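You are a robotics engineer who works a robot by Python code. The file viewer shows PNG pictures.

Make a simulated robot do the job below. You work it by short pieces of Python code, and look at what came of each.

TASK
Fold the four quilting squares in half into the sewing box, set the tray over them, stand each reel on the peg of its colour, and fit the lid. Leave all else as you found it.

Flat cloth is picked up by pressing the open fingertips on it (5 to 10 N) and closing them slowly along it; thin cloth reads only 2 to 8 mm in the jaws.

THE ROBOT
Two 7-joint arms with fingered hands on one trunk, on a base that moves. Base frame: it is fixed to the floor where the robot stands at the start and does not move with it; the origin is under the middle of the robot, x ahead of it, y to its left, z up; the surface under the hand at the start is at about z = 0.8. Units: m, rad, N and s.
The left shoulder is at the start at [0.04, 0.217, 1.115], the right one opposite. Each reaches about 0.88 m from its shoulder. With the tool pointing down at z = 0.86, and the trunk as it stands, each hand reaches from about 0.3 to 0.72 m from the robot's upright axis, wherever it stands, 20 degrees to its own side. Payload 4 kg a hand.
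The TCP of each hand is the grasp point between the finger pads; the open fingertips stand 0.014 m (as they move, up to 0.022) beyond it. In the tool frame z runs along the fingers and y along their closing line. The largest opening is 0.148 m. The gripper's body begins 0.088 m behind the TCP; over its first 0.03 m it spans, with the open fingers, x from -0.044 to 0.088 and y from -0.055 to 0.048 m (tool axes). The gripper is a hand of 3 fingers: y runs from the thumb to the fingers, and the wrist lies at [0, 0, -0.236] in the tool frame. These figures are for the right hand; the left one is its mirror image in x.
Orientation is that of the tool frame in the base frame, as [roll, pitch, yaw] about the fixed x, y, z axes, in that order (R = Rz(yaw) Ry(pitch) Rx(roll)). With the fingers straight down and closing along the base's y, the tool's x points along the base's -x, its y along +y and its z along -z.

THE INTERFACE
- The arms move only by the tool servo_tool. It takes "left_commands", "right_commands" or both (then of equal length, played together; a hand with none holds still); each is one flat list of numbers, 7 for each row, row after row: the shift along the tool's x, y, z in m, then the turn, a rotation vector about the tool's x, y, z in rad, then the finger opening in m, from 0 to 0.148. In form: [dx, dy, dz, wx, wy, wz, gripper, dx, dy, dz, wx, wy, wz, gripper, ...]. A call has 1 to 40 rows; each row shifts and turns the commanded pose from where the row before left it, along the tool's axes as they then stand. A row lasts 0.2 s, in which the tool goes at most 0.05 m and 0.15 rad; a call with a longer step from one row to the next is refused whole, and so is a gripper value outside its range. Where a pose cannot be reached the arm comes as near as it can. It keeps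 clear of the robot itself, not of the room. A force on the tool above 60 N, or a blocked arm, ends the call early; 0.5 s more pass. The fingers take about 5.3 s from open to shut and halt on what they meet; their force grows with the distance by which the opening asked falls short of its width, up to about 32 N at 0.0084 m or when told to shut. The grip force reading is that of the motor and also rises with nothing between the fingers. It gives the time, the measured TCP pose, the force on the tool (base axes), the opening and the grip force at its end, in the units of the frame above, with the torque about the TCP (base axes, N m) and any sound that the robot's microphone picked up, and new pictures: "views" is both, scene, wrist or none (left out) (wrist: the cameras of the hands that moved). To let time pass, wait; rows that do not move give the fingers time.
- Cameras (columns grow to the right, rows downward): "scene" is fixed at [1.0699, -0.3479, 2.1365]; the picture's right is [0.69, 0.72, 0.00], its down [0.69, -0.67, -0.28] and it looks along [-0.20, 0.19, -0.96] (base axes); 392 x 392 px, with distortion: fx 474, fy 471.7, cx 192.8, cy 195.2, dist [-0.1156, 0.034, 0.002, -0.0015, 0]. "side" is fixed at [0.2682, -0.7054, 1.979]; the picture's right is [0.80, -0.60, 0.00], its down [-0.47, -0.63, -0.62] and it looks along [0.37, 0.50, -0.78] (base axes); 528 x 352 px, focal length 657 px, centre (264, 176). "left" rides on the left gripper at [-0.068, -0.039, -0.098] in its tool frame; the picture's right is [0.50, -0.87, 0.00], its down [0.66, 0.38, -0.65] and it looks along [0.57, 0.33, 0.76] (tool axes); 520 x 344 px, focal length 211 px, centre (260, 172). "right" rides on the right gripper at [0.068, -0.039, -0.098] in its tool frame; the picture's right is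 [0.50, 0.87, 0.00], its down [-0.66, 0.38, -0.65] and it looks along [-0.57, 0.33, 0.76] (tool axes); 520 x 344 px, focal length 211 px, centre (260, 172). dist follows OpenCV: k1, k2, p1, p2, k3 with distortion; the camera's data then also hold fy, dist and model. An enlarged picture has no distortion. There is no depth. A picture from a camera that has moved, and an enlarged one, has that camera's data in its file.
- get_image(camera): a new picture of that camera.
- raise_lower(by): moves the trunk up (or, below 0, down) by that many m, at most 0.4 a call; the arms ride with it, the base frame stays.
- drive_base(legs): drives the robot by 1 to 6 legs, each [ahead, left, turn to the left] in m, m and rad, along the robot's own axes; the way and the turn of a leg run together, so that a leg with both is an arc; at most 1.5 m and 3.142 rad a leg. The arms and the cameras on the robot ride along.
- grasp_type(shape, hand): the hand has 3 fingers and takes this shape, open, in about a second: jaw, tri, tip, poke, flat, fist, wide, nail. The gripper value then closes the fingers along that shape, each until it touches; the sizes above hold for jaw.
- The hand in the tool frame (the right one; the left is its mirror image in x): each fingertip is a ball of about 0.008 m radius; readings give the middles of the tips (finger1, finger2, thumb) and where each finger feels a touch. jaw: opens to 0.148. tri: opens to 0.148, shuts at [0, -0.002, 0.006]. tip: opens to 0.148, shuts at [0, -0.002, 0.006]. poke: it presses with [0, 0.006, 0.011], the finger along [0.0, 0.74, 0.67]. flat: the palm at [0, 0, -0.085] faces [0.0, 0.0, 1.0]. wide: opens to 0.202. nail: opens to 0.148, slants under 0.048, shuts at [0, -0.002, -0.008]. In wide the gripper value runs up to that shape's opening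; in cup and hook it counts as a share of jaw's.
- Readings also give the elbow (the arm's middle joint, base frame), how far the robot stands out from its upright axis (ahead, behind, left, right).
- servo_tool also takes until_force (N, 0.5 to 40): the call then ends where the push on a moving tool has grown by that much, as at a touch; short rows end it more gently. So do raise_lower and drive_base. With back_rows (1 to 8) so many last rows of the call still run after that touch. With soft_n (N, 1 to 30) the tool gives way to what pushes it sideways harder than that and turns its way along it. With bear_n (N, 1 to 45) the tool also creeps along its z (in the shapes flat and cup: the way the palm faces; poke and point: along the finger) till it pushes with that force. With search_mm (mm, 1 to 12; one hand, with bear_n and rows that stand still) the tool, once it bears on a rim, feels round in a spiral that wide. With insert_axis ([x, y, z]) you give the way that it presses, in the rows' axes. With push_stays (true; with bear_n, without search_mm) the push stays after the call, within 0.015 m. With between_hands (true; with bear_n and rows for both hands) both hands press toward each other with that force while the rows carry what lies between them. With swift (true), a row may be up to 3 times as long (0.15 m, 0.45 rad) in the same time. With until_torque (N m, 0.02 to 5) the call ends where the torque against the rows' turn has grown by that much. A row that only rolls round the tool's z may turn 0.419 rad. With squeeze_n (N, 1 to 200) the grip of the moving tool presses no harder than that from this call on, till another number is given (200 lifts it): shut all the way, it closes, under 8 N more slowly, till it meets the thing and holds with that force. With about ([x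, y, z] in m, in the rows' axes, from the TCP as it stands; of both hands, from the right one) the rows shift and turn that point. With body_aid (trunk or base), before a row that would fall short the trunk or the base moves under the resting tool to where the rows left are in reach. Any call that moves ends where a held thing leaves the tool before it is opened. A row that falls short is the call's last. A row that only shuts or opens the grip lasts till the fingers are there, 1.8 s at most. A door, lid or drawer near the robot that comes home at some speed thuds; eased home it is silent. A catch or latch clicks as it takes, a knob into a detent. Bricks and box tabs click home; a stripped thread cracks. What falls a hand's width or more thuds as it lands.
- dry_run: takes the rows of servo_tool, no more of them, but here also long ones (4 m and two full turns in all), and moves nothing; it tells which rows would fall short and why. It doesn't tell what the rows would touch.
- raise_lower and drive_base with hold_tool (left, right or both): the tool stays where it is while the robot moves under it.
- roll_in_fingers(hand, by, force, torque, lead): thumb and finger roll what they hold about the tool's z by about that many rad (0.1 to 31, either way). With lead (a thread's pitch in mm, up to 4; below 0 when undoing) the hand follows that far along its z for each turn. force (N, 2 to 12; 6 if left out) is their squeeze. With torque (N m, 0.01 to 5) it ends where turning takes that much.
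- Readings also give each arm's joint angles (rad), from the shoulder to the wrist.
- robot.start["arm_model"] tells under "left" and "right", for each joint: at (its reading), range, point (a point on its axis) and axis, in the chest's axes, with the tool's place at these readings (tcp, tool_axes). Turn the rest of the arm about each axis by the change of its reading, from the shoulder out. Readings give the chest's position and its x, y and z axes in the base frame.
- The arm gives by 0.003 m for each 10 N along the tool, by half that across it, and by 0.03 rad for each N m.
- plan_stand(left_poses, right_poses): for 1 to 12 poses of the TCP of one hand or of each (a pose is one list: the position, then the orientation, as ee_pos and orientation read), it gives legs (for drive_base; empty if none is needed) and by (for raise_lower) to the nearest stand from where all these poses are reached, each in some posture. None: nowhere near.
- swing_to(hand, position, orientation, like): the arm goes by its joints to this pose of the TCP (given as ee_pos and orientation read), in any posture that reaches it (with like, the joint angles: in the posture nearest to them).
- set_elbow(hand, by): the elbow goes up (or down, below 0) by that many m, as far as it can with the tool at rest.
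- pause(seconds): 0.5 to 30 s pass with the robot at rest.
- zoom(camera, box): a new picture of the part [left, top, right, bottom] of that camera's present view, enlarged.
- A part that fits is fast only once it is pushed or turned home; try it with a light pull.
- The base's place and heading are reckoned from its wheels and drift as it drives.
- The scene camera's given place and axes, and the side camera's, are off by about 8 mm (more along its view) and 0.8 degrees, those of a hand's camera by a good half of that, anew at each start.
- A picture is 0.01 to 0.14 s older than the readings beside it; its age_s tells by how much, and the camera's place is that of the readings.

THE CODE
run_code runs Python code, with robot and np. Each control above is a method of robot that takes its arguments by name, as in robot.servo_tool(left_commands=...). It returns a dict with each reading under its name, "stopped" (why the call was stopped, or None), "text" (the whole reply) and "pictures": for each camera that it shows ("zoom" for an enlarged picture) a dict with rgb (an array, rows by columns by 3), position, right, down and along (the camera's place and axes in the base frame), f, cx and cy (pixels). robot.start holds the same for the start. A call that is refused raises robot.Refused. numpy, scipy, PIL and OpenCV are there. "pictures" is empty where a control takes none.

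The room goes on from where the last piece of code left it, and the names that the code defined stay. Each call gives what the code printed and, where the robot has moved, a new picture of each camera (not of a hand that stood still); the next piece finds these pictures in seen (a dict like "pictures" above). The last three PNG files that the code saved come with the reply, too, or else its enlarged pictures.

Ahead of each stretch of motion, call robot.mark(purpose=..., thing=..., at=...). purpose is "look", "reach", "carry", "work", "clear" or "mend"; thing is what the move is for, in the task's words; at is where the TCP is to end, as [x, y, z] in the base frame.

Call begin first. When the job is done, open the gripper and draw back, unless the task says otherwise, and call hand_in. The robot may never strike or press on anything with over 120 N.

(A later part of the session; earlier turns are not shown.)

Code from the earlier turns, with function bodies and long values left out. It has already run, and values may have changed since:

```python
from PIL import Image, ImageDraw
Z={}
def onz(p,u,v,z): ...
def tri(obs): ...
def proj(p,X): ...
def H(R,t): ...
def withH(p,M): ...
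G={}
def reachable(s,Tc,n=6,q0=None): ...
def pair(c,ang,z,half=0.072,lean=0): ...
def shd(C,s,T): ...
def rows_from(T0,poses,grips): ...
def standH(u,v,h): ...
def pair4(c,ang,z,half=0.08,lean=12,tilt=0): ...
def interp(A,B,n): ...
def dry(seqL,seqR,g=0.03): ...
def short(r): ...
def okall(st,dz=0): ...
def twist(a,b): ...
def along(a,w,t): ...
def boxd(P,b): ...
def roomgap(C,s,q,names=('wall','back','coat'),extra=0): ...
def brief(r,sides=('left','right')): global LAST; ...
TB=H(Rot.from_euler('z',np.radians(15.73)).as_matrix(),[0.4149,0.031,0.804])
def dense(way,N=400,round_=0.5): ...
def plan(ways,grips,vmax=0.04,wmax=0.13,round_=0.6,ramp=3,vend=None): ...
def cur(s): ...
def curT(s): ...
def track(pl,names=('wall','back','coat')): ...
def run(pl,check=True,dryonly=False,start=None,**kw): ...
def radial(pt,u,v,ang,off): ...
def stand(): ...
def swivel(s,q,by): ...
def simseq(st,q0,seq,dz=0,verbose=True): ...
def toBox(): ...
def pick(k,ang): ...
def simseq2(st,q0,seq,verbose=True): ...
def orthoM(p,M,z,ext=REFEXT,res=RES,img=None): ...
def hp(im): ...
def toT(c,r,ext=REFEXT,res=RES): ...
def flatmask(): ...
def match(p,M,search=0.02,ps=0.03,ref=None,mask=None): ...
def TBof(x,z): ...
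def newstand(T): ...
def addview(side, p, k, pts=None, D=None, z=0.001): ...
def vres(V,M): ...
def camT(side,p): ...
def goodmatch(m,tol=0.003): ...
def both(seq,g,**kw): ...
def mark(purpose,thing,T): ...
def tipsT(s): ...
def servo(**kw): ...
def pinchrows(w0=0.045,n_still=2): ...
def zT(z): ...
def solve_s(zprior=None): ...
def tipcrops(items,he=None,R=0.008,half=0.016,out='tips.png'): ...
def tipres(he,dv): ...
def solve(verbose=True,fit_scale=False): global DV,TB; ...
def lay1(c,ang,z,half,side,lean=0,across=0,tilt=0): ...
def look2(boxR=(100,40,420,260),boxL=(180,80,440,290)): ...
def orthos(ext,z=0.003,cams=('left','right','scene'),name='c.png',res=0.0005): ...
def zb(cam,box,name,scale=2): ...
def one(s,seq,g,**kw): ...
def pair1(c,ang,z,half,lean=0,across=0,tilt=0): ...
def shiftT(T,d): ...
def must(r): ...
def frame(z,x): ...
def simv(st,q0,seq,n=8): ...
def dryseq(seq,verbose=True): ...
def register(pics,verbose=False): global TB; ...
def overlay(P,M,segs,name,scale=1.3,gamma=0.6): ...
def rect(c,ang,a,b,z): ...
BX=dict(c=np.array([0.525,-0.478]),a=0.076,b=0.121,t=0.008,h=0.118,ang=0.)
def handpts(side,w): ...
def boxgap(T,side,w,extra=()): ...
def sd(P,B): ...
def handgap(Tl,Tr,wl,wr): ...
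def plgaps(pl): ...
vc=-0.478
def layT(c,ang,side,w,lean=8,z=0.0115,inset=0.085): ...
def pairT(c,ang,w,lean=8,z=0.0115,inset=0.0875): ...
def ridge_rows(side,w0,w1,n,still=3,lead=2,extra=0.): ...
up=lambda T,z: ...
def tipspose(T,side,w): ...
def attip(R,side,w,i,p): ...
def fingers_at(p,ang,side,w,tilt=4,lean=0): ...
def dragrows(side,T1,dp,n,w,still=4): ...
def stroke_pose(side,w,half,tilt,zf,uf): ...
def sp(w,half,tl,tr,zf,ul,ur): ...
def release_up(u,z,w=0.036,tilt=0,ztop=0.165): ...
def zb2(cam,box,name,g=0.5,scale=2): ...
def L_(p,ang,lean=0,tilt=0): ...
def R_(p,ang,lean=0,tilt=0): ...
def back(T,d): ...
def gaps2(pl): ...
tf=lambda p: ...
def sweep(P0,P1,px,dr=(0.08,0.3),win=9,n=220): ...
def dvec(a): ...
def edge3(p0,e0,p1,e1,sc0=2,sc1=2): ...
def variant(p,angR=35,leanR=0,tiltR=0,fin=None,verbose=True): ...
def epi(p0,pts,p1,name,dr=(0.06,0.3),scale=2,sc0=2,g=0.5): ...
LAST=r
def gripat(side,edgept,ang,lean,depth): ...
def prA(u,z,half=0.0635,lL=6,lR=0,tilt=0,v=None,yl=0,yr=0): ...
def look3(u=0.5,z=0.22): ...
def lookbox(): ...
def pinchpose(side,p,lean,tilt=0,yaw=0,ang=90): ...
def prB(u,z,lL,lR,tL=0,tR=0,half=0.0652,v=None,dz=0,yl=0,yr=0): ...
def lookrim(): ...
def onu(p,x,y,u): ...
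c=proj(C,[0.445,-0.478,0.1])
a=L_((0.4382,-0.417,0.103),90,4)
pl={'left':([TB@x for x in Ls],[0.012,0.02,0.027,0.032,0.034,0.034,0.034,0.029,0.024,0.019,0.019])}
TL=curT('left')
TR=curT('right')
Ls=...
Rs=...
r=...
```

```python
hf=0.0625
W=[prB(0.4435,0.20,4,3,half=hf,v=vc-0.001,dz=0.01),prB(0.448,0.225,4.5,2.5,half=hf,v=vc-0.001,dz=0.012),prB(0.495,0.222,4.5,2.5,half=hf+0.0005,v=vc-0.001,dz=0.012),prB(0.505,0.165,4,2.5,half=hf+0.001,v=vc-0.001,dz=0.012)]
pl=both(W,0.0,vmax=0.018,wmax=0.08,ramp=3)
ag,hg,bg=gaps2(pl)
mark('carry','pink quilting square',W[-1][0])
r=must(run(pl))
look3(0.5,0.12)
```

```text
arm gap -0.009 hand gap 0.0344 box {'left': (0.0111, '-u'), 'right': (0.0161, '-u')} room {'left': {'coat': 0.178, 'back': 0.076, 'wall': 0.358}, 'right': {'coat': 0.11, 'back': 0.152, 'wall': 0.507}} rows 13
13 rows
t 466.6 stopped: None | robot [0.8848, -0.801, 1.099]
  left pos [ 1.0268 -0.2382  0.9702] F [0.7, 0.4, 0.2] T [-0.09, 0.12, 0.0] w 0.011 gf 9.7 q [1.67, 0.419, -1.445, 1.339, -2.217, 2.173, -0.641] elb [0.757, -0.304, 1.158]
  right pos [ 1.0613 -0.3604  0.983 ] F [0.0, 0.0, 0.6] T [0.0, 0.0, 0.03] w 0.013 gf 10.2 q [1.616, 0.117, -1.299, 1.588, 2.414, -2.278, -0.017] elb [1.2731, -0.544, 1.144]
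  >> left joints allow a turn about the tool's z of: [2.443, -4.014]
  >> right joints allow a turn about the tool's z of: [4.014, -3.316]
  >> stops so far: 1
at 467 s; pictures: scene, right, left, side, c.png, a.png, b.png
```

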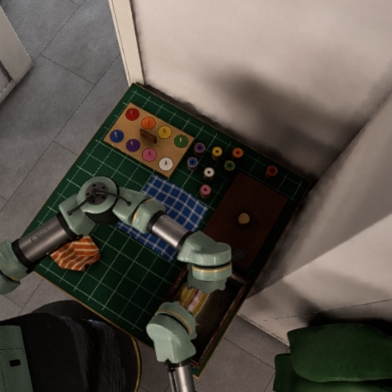

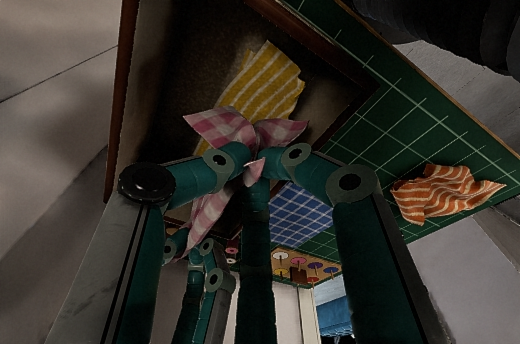

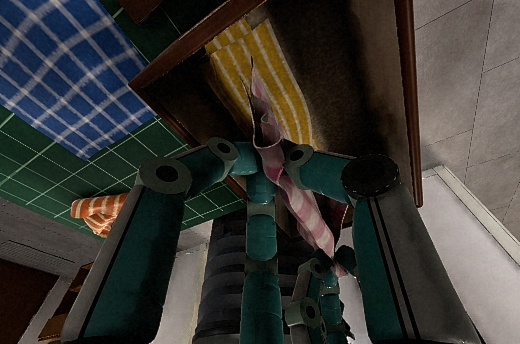

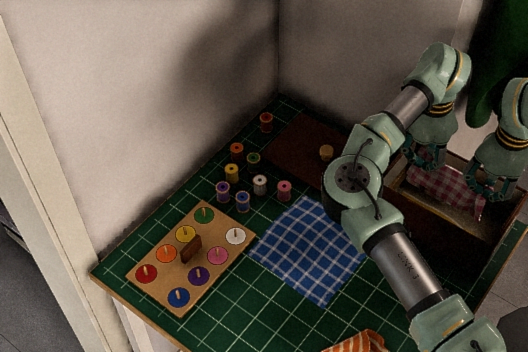

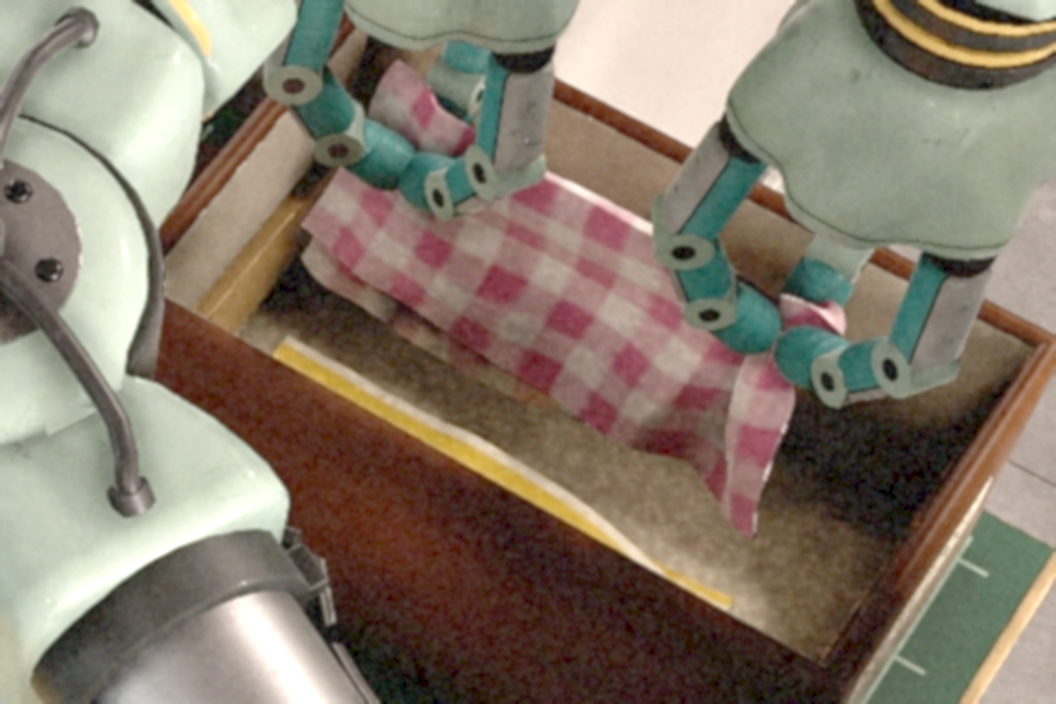

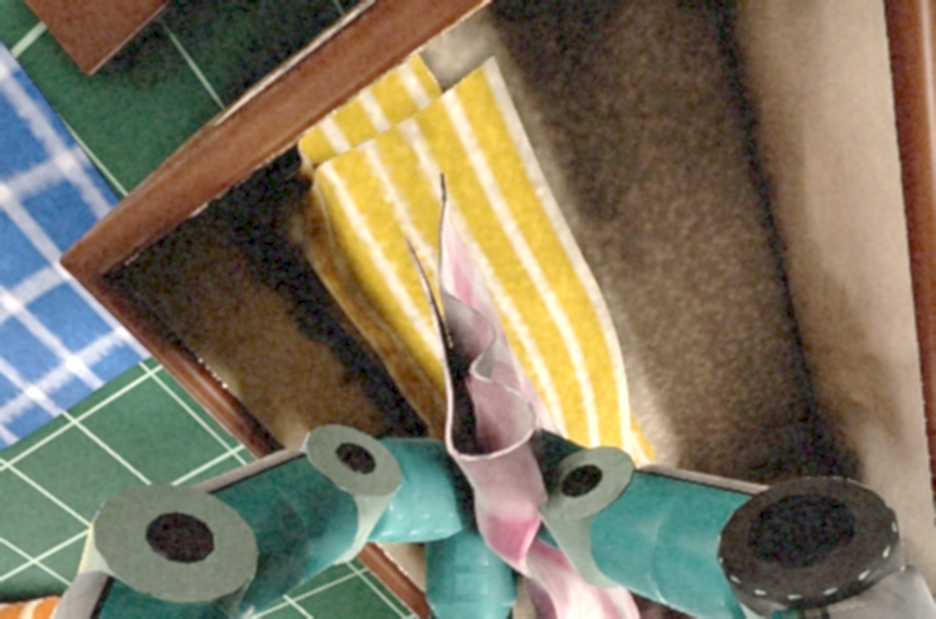

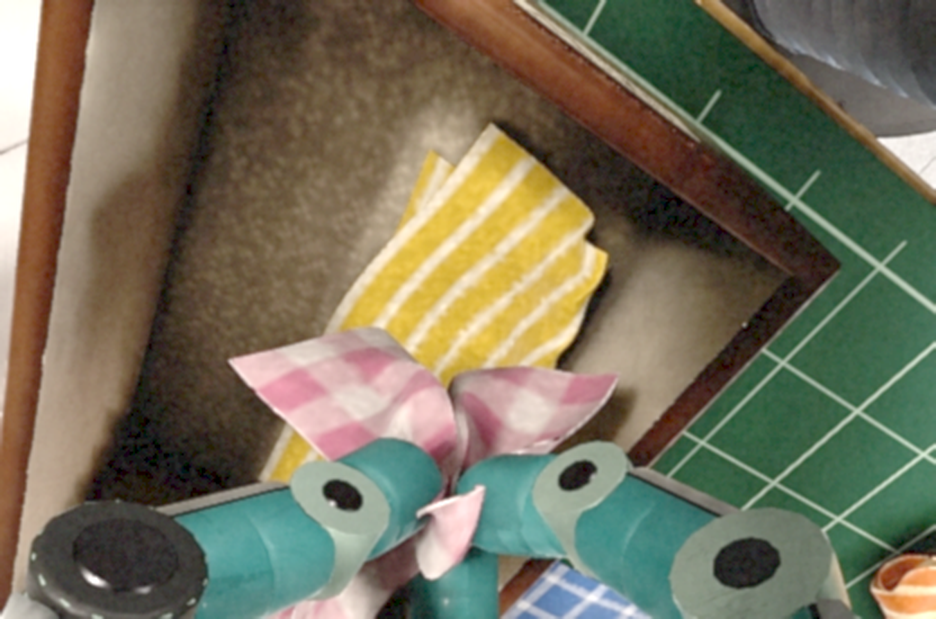

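```python
pb=withH(Z['b'],camT('right',Z['b'])); pa=withH(Z['a'],camT('left',Z['a'])); pc=withH(Z['c'],G['side'][0])
print('pinches',np.round(tipsT('left').mean(0),4),np.round(tipsT('right').mean(0),4))
print('D',tri([(pb,618/1.8,374/1.8),(pc,754/2,535/2)]))
print('C',tri([(pa,408/1.8,240/1.8),(pc,303/2,225/2)]),'B',tri([(pa,443/1.8,174/1.8),(pc,302/2,262/2)]))
print('fold left',tri([(pa,490/1.8,455/1.8),(pc,395/2,60/2)]))
print('A',[np.round(onz(pb,229/1.8,360/1.8,z),3) for z in (0.10,0.115,0.13,0.145)])
print('A bend',[np.round(onz(pb,378/1.8,328/1.8,z),3) for z in (0.10,0.115,0.13,0.145)])
C=withH(robot.start['pictures']['scene'],G['scene'][0]); c2=proj(C,[0.51,-0.49,0.12]); zb2('scene',[c2[0]-45,c2[1]-45,c2[0]+45,c2[1]+45],'d',scale=2.4)
zb2('left',[230,130,390,300],'e',scale=2)
```

```text
pinches [ 0.5043 -0.416   0.1662] [ 0.5044 -0.5418  0.1786]
D (array([ 0.4715, -0.5619,  0.1243]), [0.0002, 0.0002])
C (array([ 0.5058, -0.3848,  0.1086]), [0.0001, 0.0001]) B (array([ 0.515 , -0.3844,  0.0786]), [0.0001, 0.0001])
fold left (array([ 0.5194, -0.394 ,  0.1868]), [0.0015, 0.0015])
A [array([ 0.56 , -0.499,  0.1  ]), array([ 0.558, -0.509,  0.115]), array([ 0.557, -0.519,  0.13 ]), array([ 0.555, -0.53 ,  0.145])]
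A bend [array([ 0.526, -0.53 ,  0.1  ]), array([ 0.528, -0.538,  0.115]), array([ 0.529, -0.545,  0.13 ]), array([ 0.531, -0.553,  0.145])]
at 467 s; pictures: d.png, e.png
```

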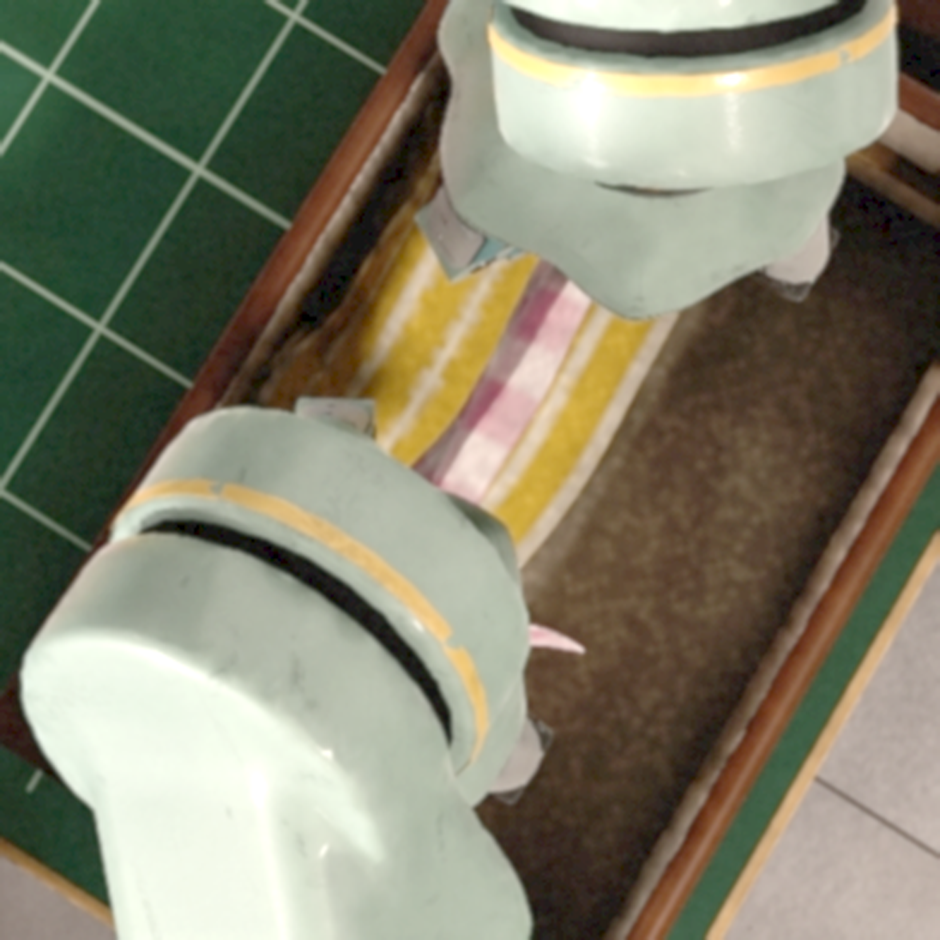

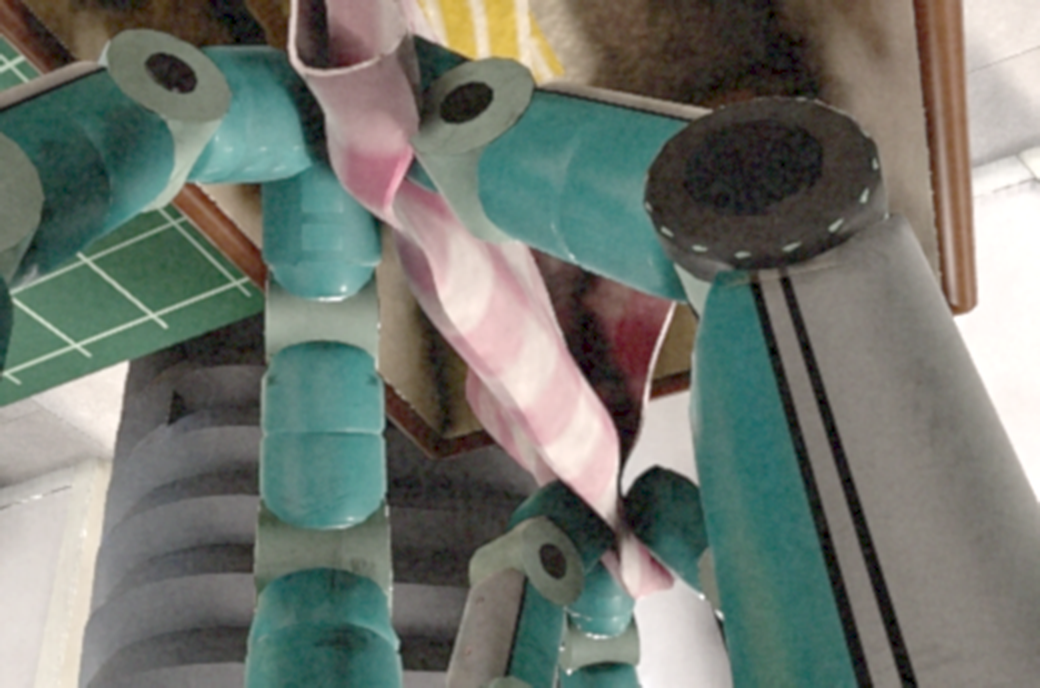

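```python
print(BX)
for z in (0.04,0.06,0.08,0.10):
    for w in (0.0,0.022):
        row=[]
        for yaw in (0,-20,-30,-40,-90,90,180):
            best=None
            for lean in (-6,-3,0,3):
                lo=None
                for half in np.arange(0.055,0.105,0.001):
                    T=pinchpose('right',(0.525,vc-half,z),lean,0,yaw)
                    if boxgap(T,'right',w)[0]<0.003: break
                    lo=half
                if lo is not None and (best is None or lo>best[0]): best=(round(lo,3),lean)
            row.append((yaw,best))
        print(z,w,[(y,(float(b[0]),b[1]) if b else None) for y,b in row])
T=pinchpose('right',(0.525,vc-0.07,0.05),0,0,-30); print(np.round(tipspose(T,'right',0.05),3))
```

```text
{'c': array([ 0.525, -0.478]), 'a': 0.076, 'b': 0.121, 't': 0.008, 'h': 0.118, 'ang': 0.0}
0.04 0.0 [(0, (0.075, -6)), (-20, (0.081, -6)), (-30, (0.085, -6)), (-40, (0.082, -6)), (-90, (0.071, -6)), (90, (0.082, -6)), (180, (0.075, -6))]
0.04 0.022 [(0, (0.07, -6)), (-20, (0.078, -6)), (-30, (0.082, -6)), (-40, (0.078, -6)), (-90, (0.066, -6)), (90, (0.08, -6)), (180, (0.07, -6))]
0.06 0.0 [(0, (0.075, -6)), (-20, (0.085, -6)), (-30, (0.091, -6)), (-40, (0.086, -6)), (-90, (0.071, -6)), (90, (0.089, -6)), (180, (0.075, -6))]
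0.06 0.022 [(0, (0.071, -6)), (-20, (0.082, -6)), (-30, (0.089, -6)), (-40, (0.083, -6)), (-90, (0.066, -6)), (90, (0.086, -6)), (180, (0.071, -6))]
0.08 0.0 [(0, (0.079, -6)), (-20, (0.088, -6)), (-30, (0.094, -6)), (-40, (0.089, -6)), (-90, (0.077, -6)), (90, (0.091, -6)), (180, (0.079, -6))]
0.08 0.022 [(0, (0.075, -6)), (-20, (0.085, -6)), (-30, (0.091, -6)), (-40, (0.086, -6)), (-90, (0.072, -6)), (90, (0.088, -6)), (180, (0.075, -6))]
0.1 0.0 [(0, (0.085, -6)), (-20, (0.092, -6)), (-30, (0.096, -6)), (-40, (0.093, -6)), (-90, (0.084, -6)), (90, (0.093, -6)), (180, (0.085, -6))]
0.1 0.022 [(0, (0.08, -6)), (-20, (0.088, -6)), (-30, (0.093, -6)), (-40, (0.089, -6)), (-90, (0.078, -6)), (90, (0.09, -6)), (180, (0.08, -6))]
[[ 0.495 -0.563  0.049]
 [ 0.523 -0.514  0.049]
 [ 0.552 -0.564  0.049]]
at 467 s; pictures: none, as the robot has not moved
```

```python
T=curT('right'); T1=H(T[:3,:3],T[:3,3]+[0,-0.015,0])
pl={'right':([cur('right')]+[TB@x for x in interp(T,T1,6)],[0.0]*7)}
mark('mend','pink quilting square',T1)
r=run(pl,squeeze_n=3,until_force=9)
print(LAST['left_wrist_force'],LAST['left_grip_width'],np.round(tipsT('right').mean(0),4))
look3(0.5,0.12)
```

```text
7 rows
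t 468.7 stopped: None | robot [0.8848, -0.801, 1.099]
  right pos [ 1.0656 -0.3749  0.9829] F [-0.4, 2.8, -0.2] T [-0.29, 0.0, 0.02] w 0.0101 gf 3.0 q [1.623, 0.154, -1.307, 1.658, 2.428, -2.26, 0.009] elb [1.284, -0.55, 1.146]
  >> right joints allow a turn about the tool's z of: [4.014, -3.316]
  >> stops so far: 1
[1.0, -0.7, 0.0] 0.0109 [ 0.5042 -0.5563  0.1776]
at 469 s; pictures: scene, right, side, c.png, a.png, b.png
```

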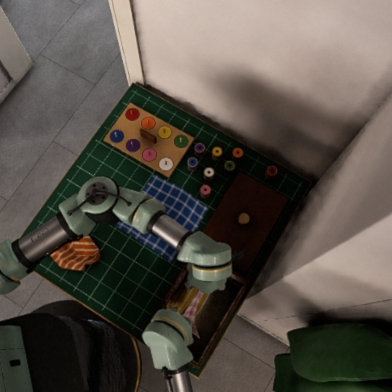

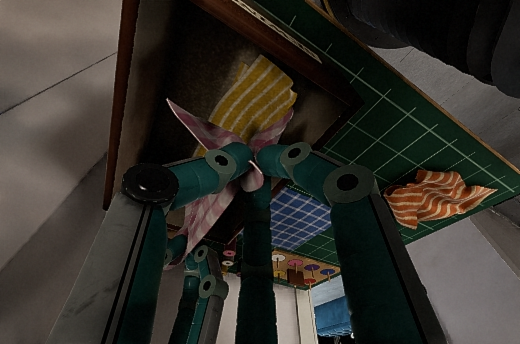

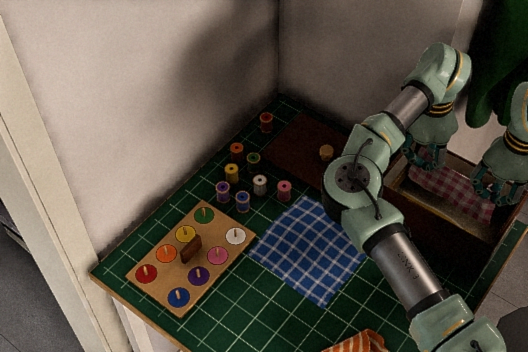

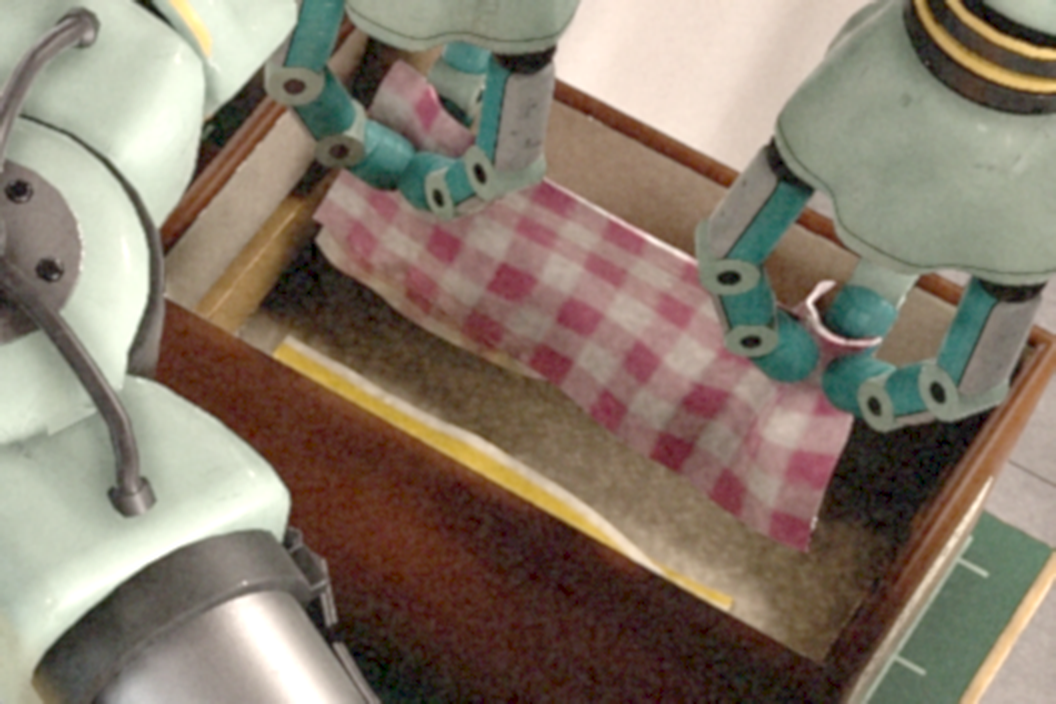

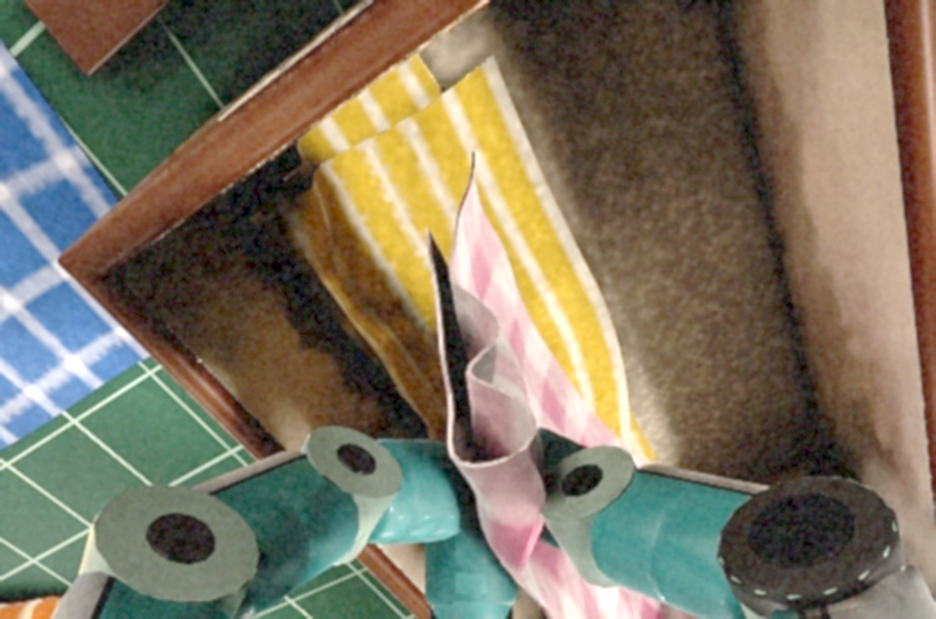

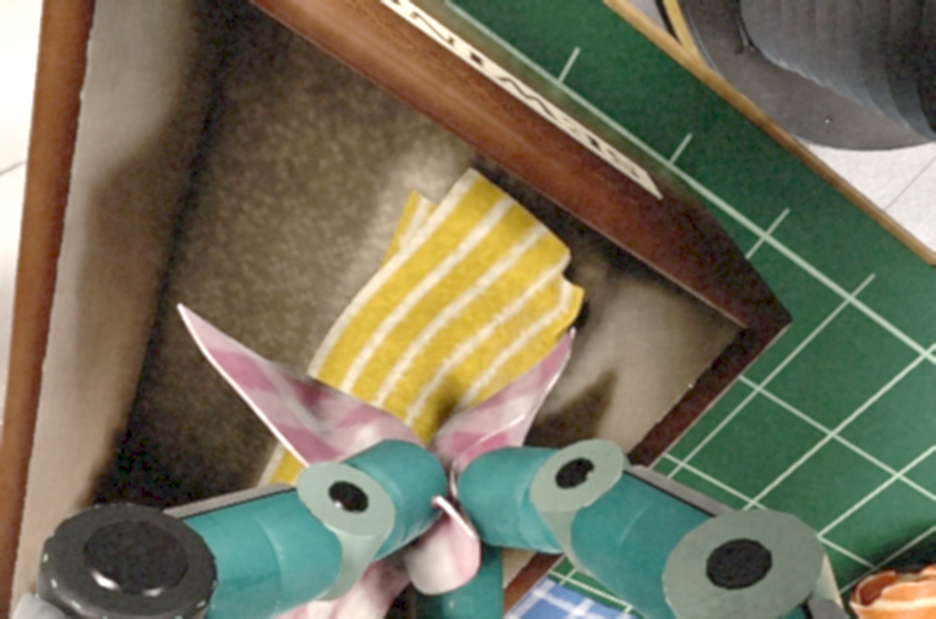

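```python
T=curT('right'); T1=H(T[:3,:3],T[:3,3]+[0,-0.011,0])
pl={'right':([TB@x for x in interp(T,T1,5)],[0.0]*5)}
mark('mend','pink quilting square',T1)
r=run(pl,until_force=5)
print(LAST['left_wrist_force'],LAST['left_grip_width'],np.round(tipsT('right').mean(0),4))
look3(0.5,0.12)
```

```text
5 rows
t 470.8 stopped: None | robot [0.8848, -0.801, 1.099]
  right pos [ 1.0688 -0.3854  0.9829] F [0.2, 0.9, -0.4] T [-0.15, 0.04, 0.01] w 0.0094 gf 2.6 q [1.628, 0.178, -1.314, 1.707, 2.435, -2.246, 0.026] elb [1.292, -0.555, 1.148]
  >> right joints allow a turn about the tool's z of: [4.014, -3.491]
  >> stops so far: 1
[0.7, 0.4, 0.3] 0.0109 [ 0.5047 -0.5686  0.1781]
at 471 s; pictures: scene, right, side, c.png, a.png, b.png
```

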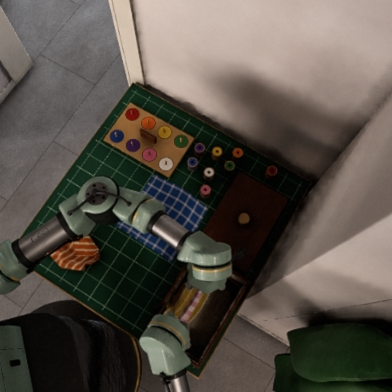

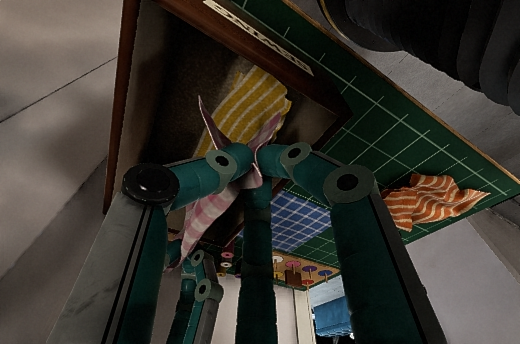

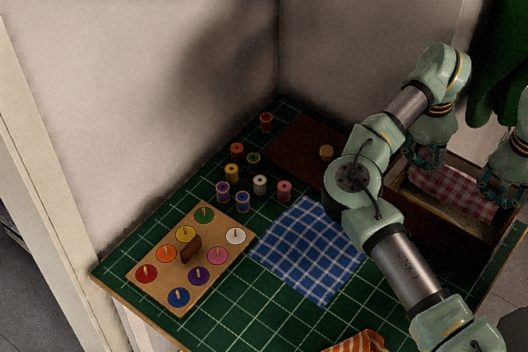

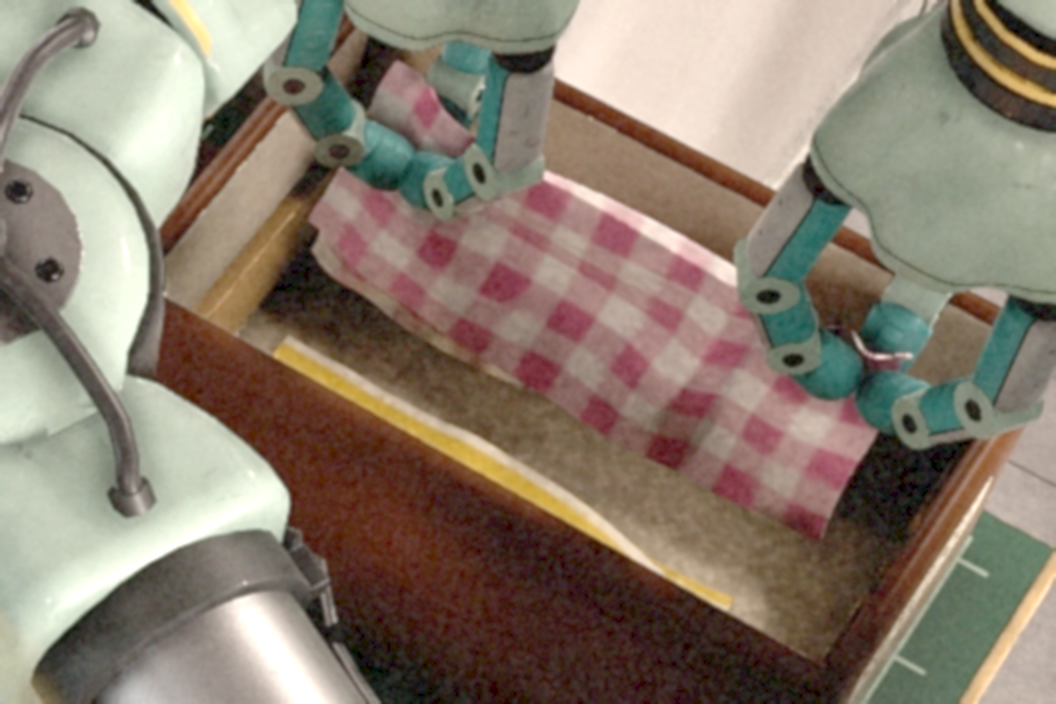

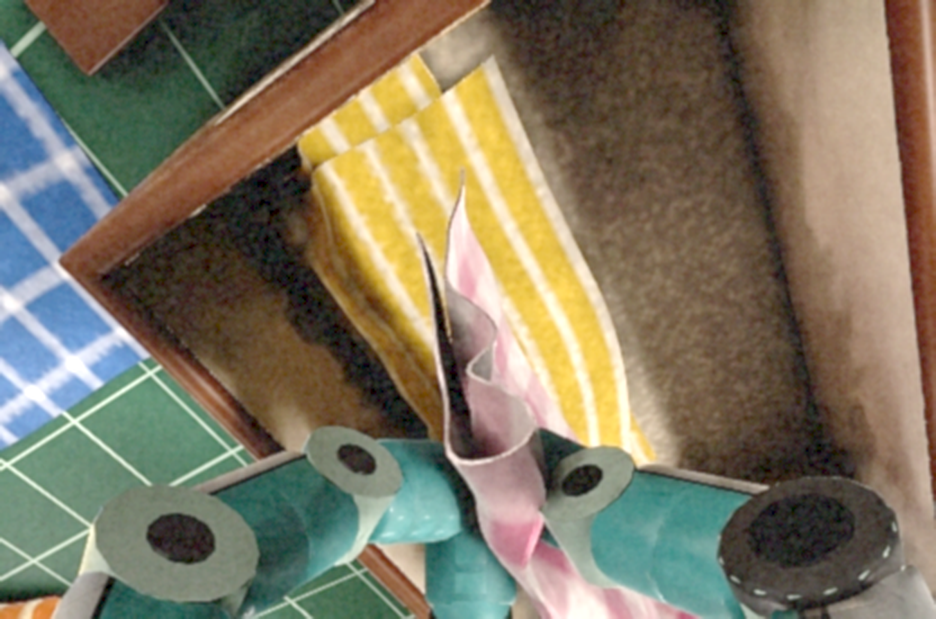

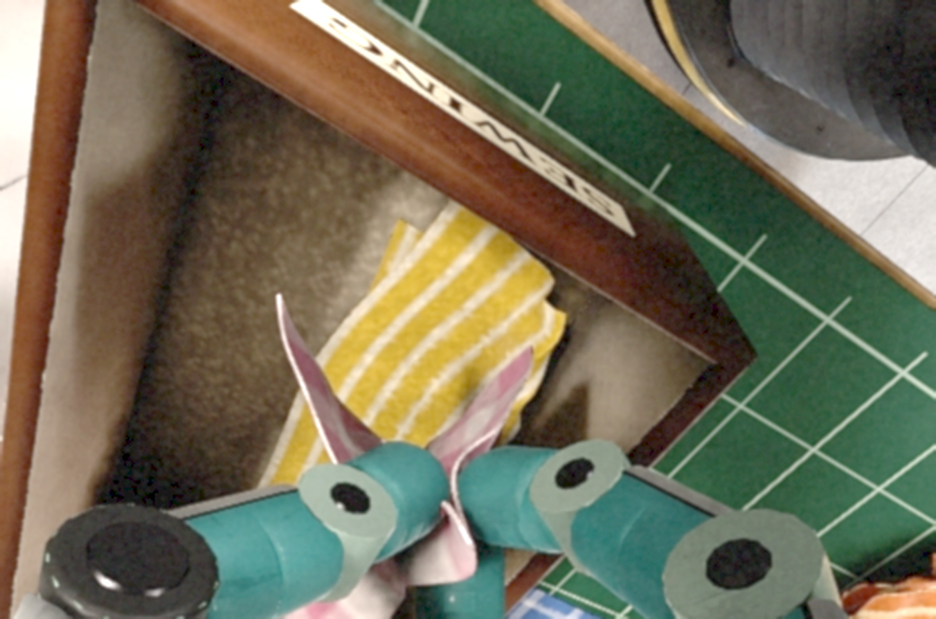

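```python
r=servo(right_commands=[0,0,0,0,0,0,0.0],squeeze_n=10)
look3(0.5,0.12)
pb=withH(Z['b'],camT('right',Z['b'])); pa=withH(Z['a'],camT('left',Z['a'])); pc=withH(Z['c'],G['side'][0])
C=withH(robot.start['pictures']['scene'],G['scene'][0]); c2=proj(C,[0.51,-0.49,0.12]); zb2('scene',[c2[0]-45,c2[1]-45,c2[0]+45,c2[1]+45],'d',scale=2.4)
Image.open('b.png').save('b.png'); Image.open('c.png').save('c.png')
```

```text
t 471.6 stopped: None | robot [0.8848, -0.801, 1.099]
  right pos [ 1.069  -0.3854  0.983 ] F [0.0, 0.6, -0.3] T [-0.1, 0.01, 0.01] w 0.0094 gf 10.3 q [1.628, 0.178, -1.314, 1.707, 2.436, -2.246, 0.026] elb [1.292, -0.555, 1.148]
  >> right joints allow a turn about the tool's z of: [4.014, -3.491]
  >> stops so far: 1
at 472 s; pictures: scene, side, d.png, b.png, c.png
```

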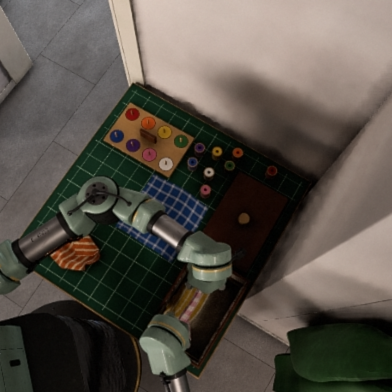

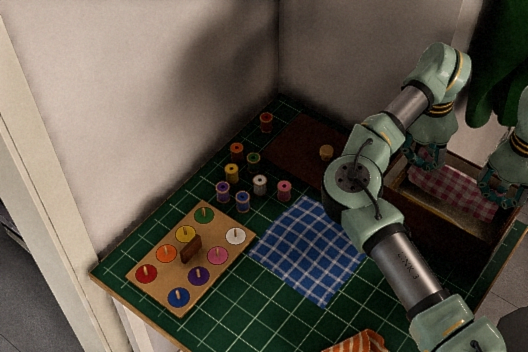

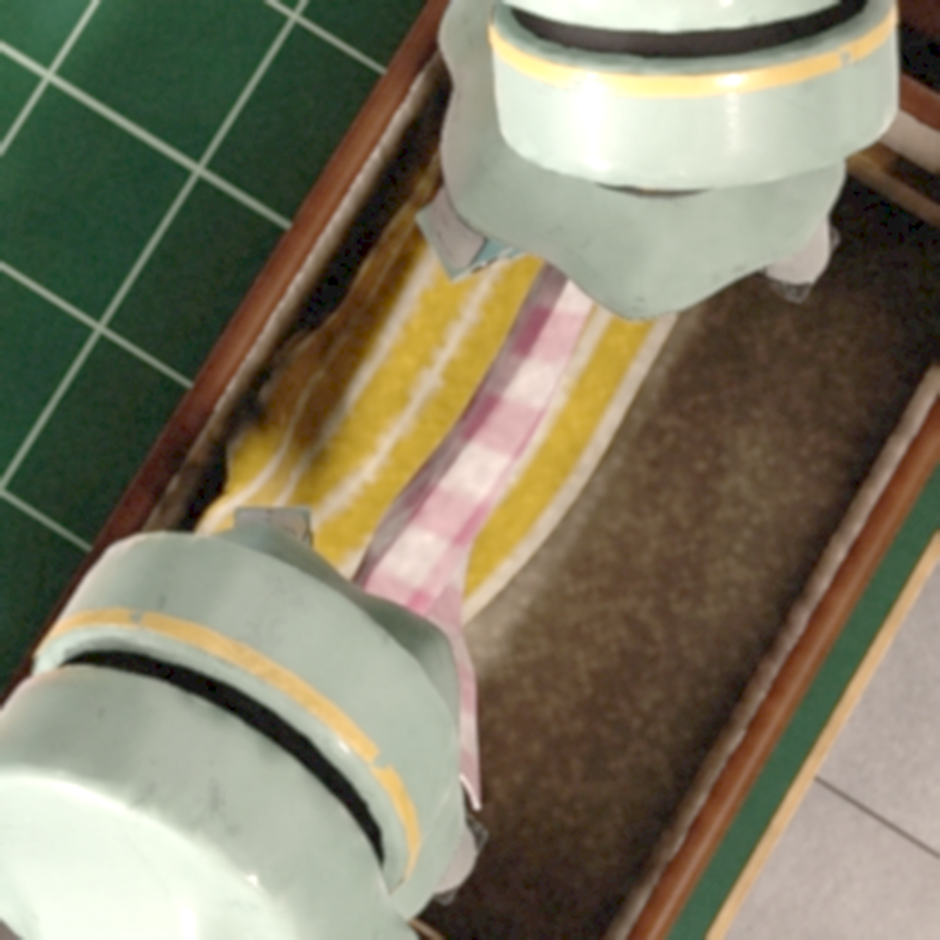

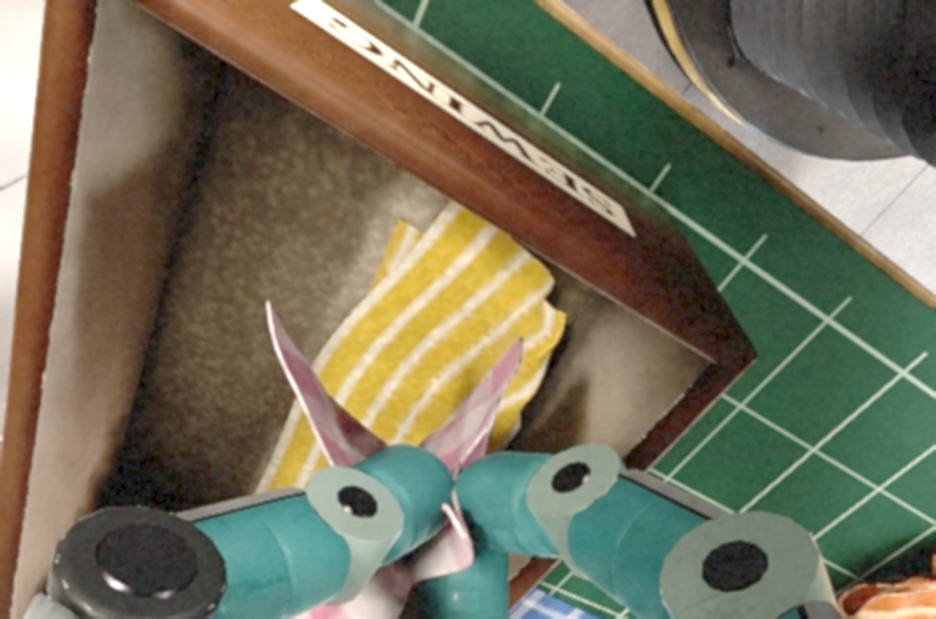

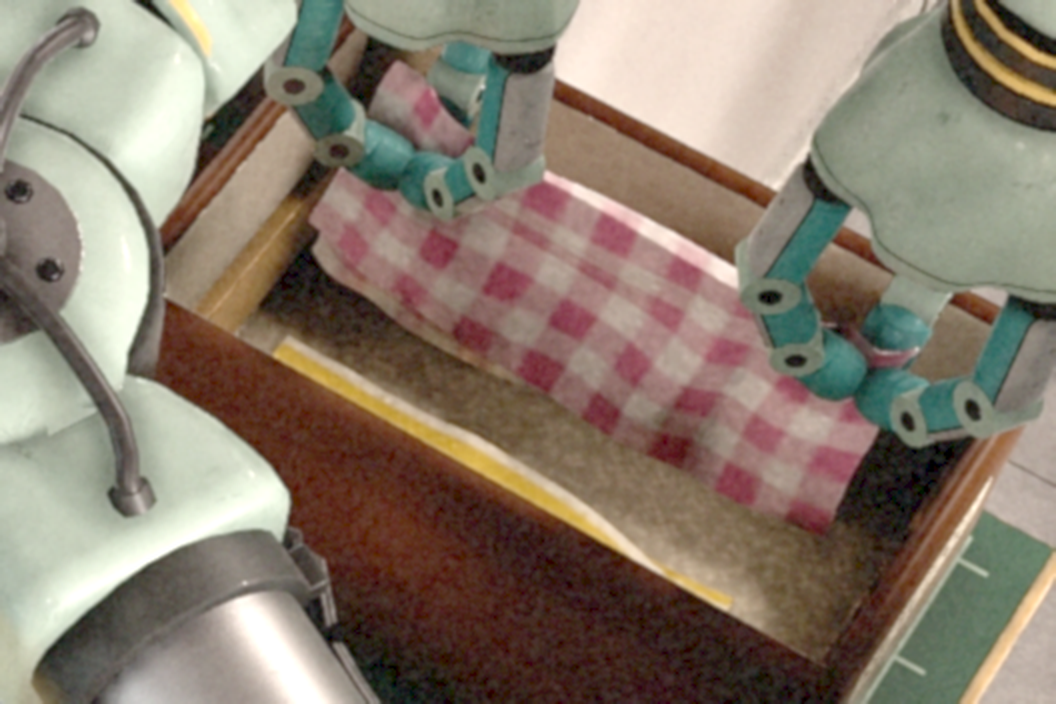

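```python
ps=withH(Z['d'],G['scene'][0])
print('pinch R',np.round(tipsT('right').mean(0),4),'L',np.round(tipsT('left').mean(0),4))
print('D',tri([(pb,522/1.8,338/1.8),(pc,826/2,534/2)]))
print('A',tri([(pb,268/1.8,300/1.8),(ps,480/2.4,808/2.4)]))
print('C',tri([(pa,418/1.8,233/1.8),(pc,309/2,220/2)]),'B',tri([(pa,463/1.8,170/1.8),(pc,312/2,255/2)]))
for x,y in ((400,310),(480,352),(600,430),(680,470),(750,510)): print([np.round(onu(pc,x/2,y/2,u),3) for u in (0.5,0.51)])
```

```text
pinch R [ 0.5043 -0.5684  0.1783] L [ 0.5042 -0.416   0.1659]
D (array([ 0.4944, -0.5788,  0.1125]), [0.0002, 0.0002])
A (array([ 0.5549, -0.5586,  0.1187]), [0.0001, 0.0001])
C (array([ 0.5088, -0.385 ,  0.1085]), [0.0001, 0.0001]) B (array([ 0.5199, -0.3859,  0.0787]), [0.0002, 0.0002])
[array([ 0.5  , -0.426,  0.101]), array([ 0.51 , -0.423,  0.088])]
[array([ 0.5  , -0.456,  0.102]), array([ 0.51 , -0.453,  0.089])]
[array([ 0.5  , -0.501,  0.096]), array([ 0.51 , -0.499,  0.083])]
[array([ 0.5  , -0.529,  0.098]), array([ 0.51 , -0.527,  0.085])]
[array([ 0.5  , -0.554,  0.097]), array([ 0.51 , -0.553,  0.085])]
at 472 s; pictures: none, as the robot has not moved
```

```python
vL,vR=-0.410,-0.5625
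def PP(uL,zL,uR,zR,tL=0,tR=0,yL=20,yR=-30,lL=2,lR=-3,dvL=0,dvR=0):
    return (pinchpose('left',(uL,vL+dvL,zL),lL,tL,yL),pinchpose('right',(uR,vR+dvR,zR),lR,tR,yR))
print(np.round(tipspose(PP(0.5,0.1,0.5,0.1)[0],'left',0.05),3))
for P in (PP(0.48,0.125,0.474,0.13,0,-25),PP(0.48,0.08,0.482,0.088,-8,-20),PP(0.53,0.036,0.555,0.036,10,12),PP(0.535,0.036,0.55,0.04,10,8),PP(0.535,0.036,0.55,0.04,10,8,dvR=0.003)):
    print([boxgap(P[i],s,w) for w in (0,0.03) for i,s in enumerate(('left','right'))],handgap(*P,0.03,0.03))
W=[PP(0.49,0.145,0.485,0.152,0,-15,10,-20,3,0),PP(0.48,0.122,0.476,0.128,-3,-25)]
pl=both(W,0.0,vmax=0.014,wmax=0.08,ramp=2)
print([round(np.linalg.norm((a@[0,-0.002,0.005,1]-b@[0,-0.002,0.005,1])),4) for a,b in zip(pl['left'][0],pl['right'][0])])
gaps2(pl); run(pl,dryonly=True)
```

```text
[[ 0.473 -0.39   0.098]
 [ 0.492 -0.443  0.1  ]
 [ 0.529 -0.399  0.099]]
[(0.0102, '-u'), (0.0132, '-u'), (0.0035, '-u'), (0.0121, '-u')] 0.0348
[(-0.0033, '-u'), (0.0043, '-u'), (-0.0096, '-u'), (-0.0028, '-u')] 0.0334
[(0.0076, '+v'), (0.0013, 'l-'), (0.0052, 'l+'), (-0.0029, 'l-')] 0.0393
[(0.0076, '+v'), (0.0027, 'l-'), (0.0052, 'l+'), (-0.0022, 'l-')] 0.0359
[(0.0076, '+v'), (0.0057, 'l-'), (0.0052, 'l+'), (0.0008, 'l-')] 0.0333
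[np.float64(0.1531), np.float64(0.153), np.float64(0.1529), np.float64(0.1529), np.float64(0.1528), np.float64(0.1528), np.float64(0.1527), np.float64(0.1527), np.float64(0.1527), np.float64(0.1527)]
arm gap 0.007 hand gap 0.0462 box {'left': (0.009, '-u'), 'right': (0.0135, '-u')} room {'left': {'coat': 0.178, 'back': 0.077, 'wall': 0.348}, 'right': {'coat': 0.081, 'back': 0.111, 'wall': 0.508}} rows 10
DRY 10 rows: every row is in reach
at 472 s; pictures: scene, side
```

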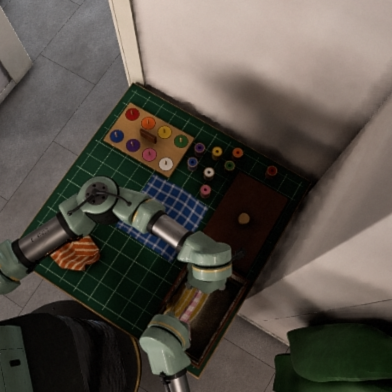

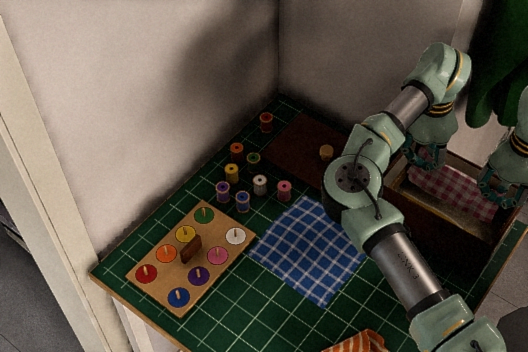

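```python
W=[PP(0.493,0.145,0.487,0.152,-3,-15,10,-20,3,0),PP(0.484,0.122,0.477,0.128,-10,-25)]
pl=both(W,0.0,vmax=0.014,wmax=0.08,ramp=2)
ag,hg,bg=gaps2(pl); assert bg>0.003
mark('work','pink quilting square',W[-1][0])
r=must(run(pl))
zb2('left',[130,20,390,220],'a',scale=1.8); zb2('right',[130,20,390,220],'b',scale=1.8)
C=withH(robot.start['pictures']['scene'],G['scene'][0]); c2=proj(C,[0.51,-0.49,0.07]); zb2('scene',[c2[0]-50,c2[1]-50,c2[0]+50,c2[1]+50],'d',scale=2.4)
```

```text
arm gap -0.001 hand gap 0.0438 box {'left': (0.0143, '-u'), 'right': (0.0143, '-u')} room {'left': {'coat': 0.159, 'back': 0.068, 'wall': 0.348}, 'right': {'coat': 0.081, 'back': 0.111, 'wall': 0.508}} rows 10
10 rows
t 475.1 stopped: None | robot [0.8848, -0.801, 1.099]
  left pos [ 1.005  -0.2377  0.9277] F [1.3, 0.0, 0.6] T [-0.1, 0.19, 0.01] w 0.0109 gf 9.8 q [1.634, 0.377, -1.534, 1.285, -2.309, 2.279, -0.382] elb [0.773, -0.305, 1.142]
  right pos [ 1.0415 -0.3854  0.9333] F [-1.1, 0.9, 0.5] T [0.02, -0.16, 0.04] w 0.0082 gf 9.9 q [1.442, 0.208, -1.265, 1.511, 2.501, -2.033, 0.202] elb [1.301, -0.563, 1.081]
  >> left joints allow a turn about the tool's z of: [2.793, -3.665]
  >> right joints allow a turn about the tool's z of: [3.491, -3.84]
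  >> stops so far: 1
at 475 s; pictures: scene, right, left, side, a.png, b.png, d.png
```

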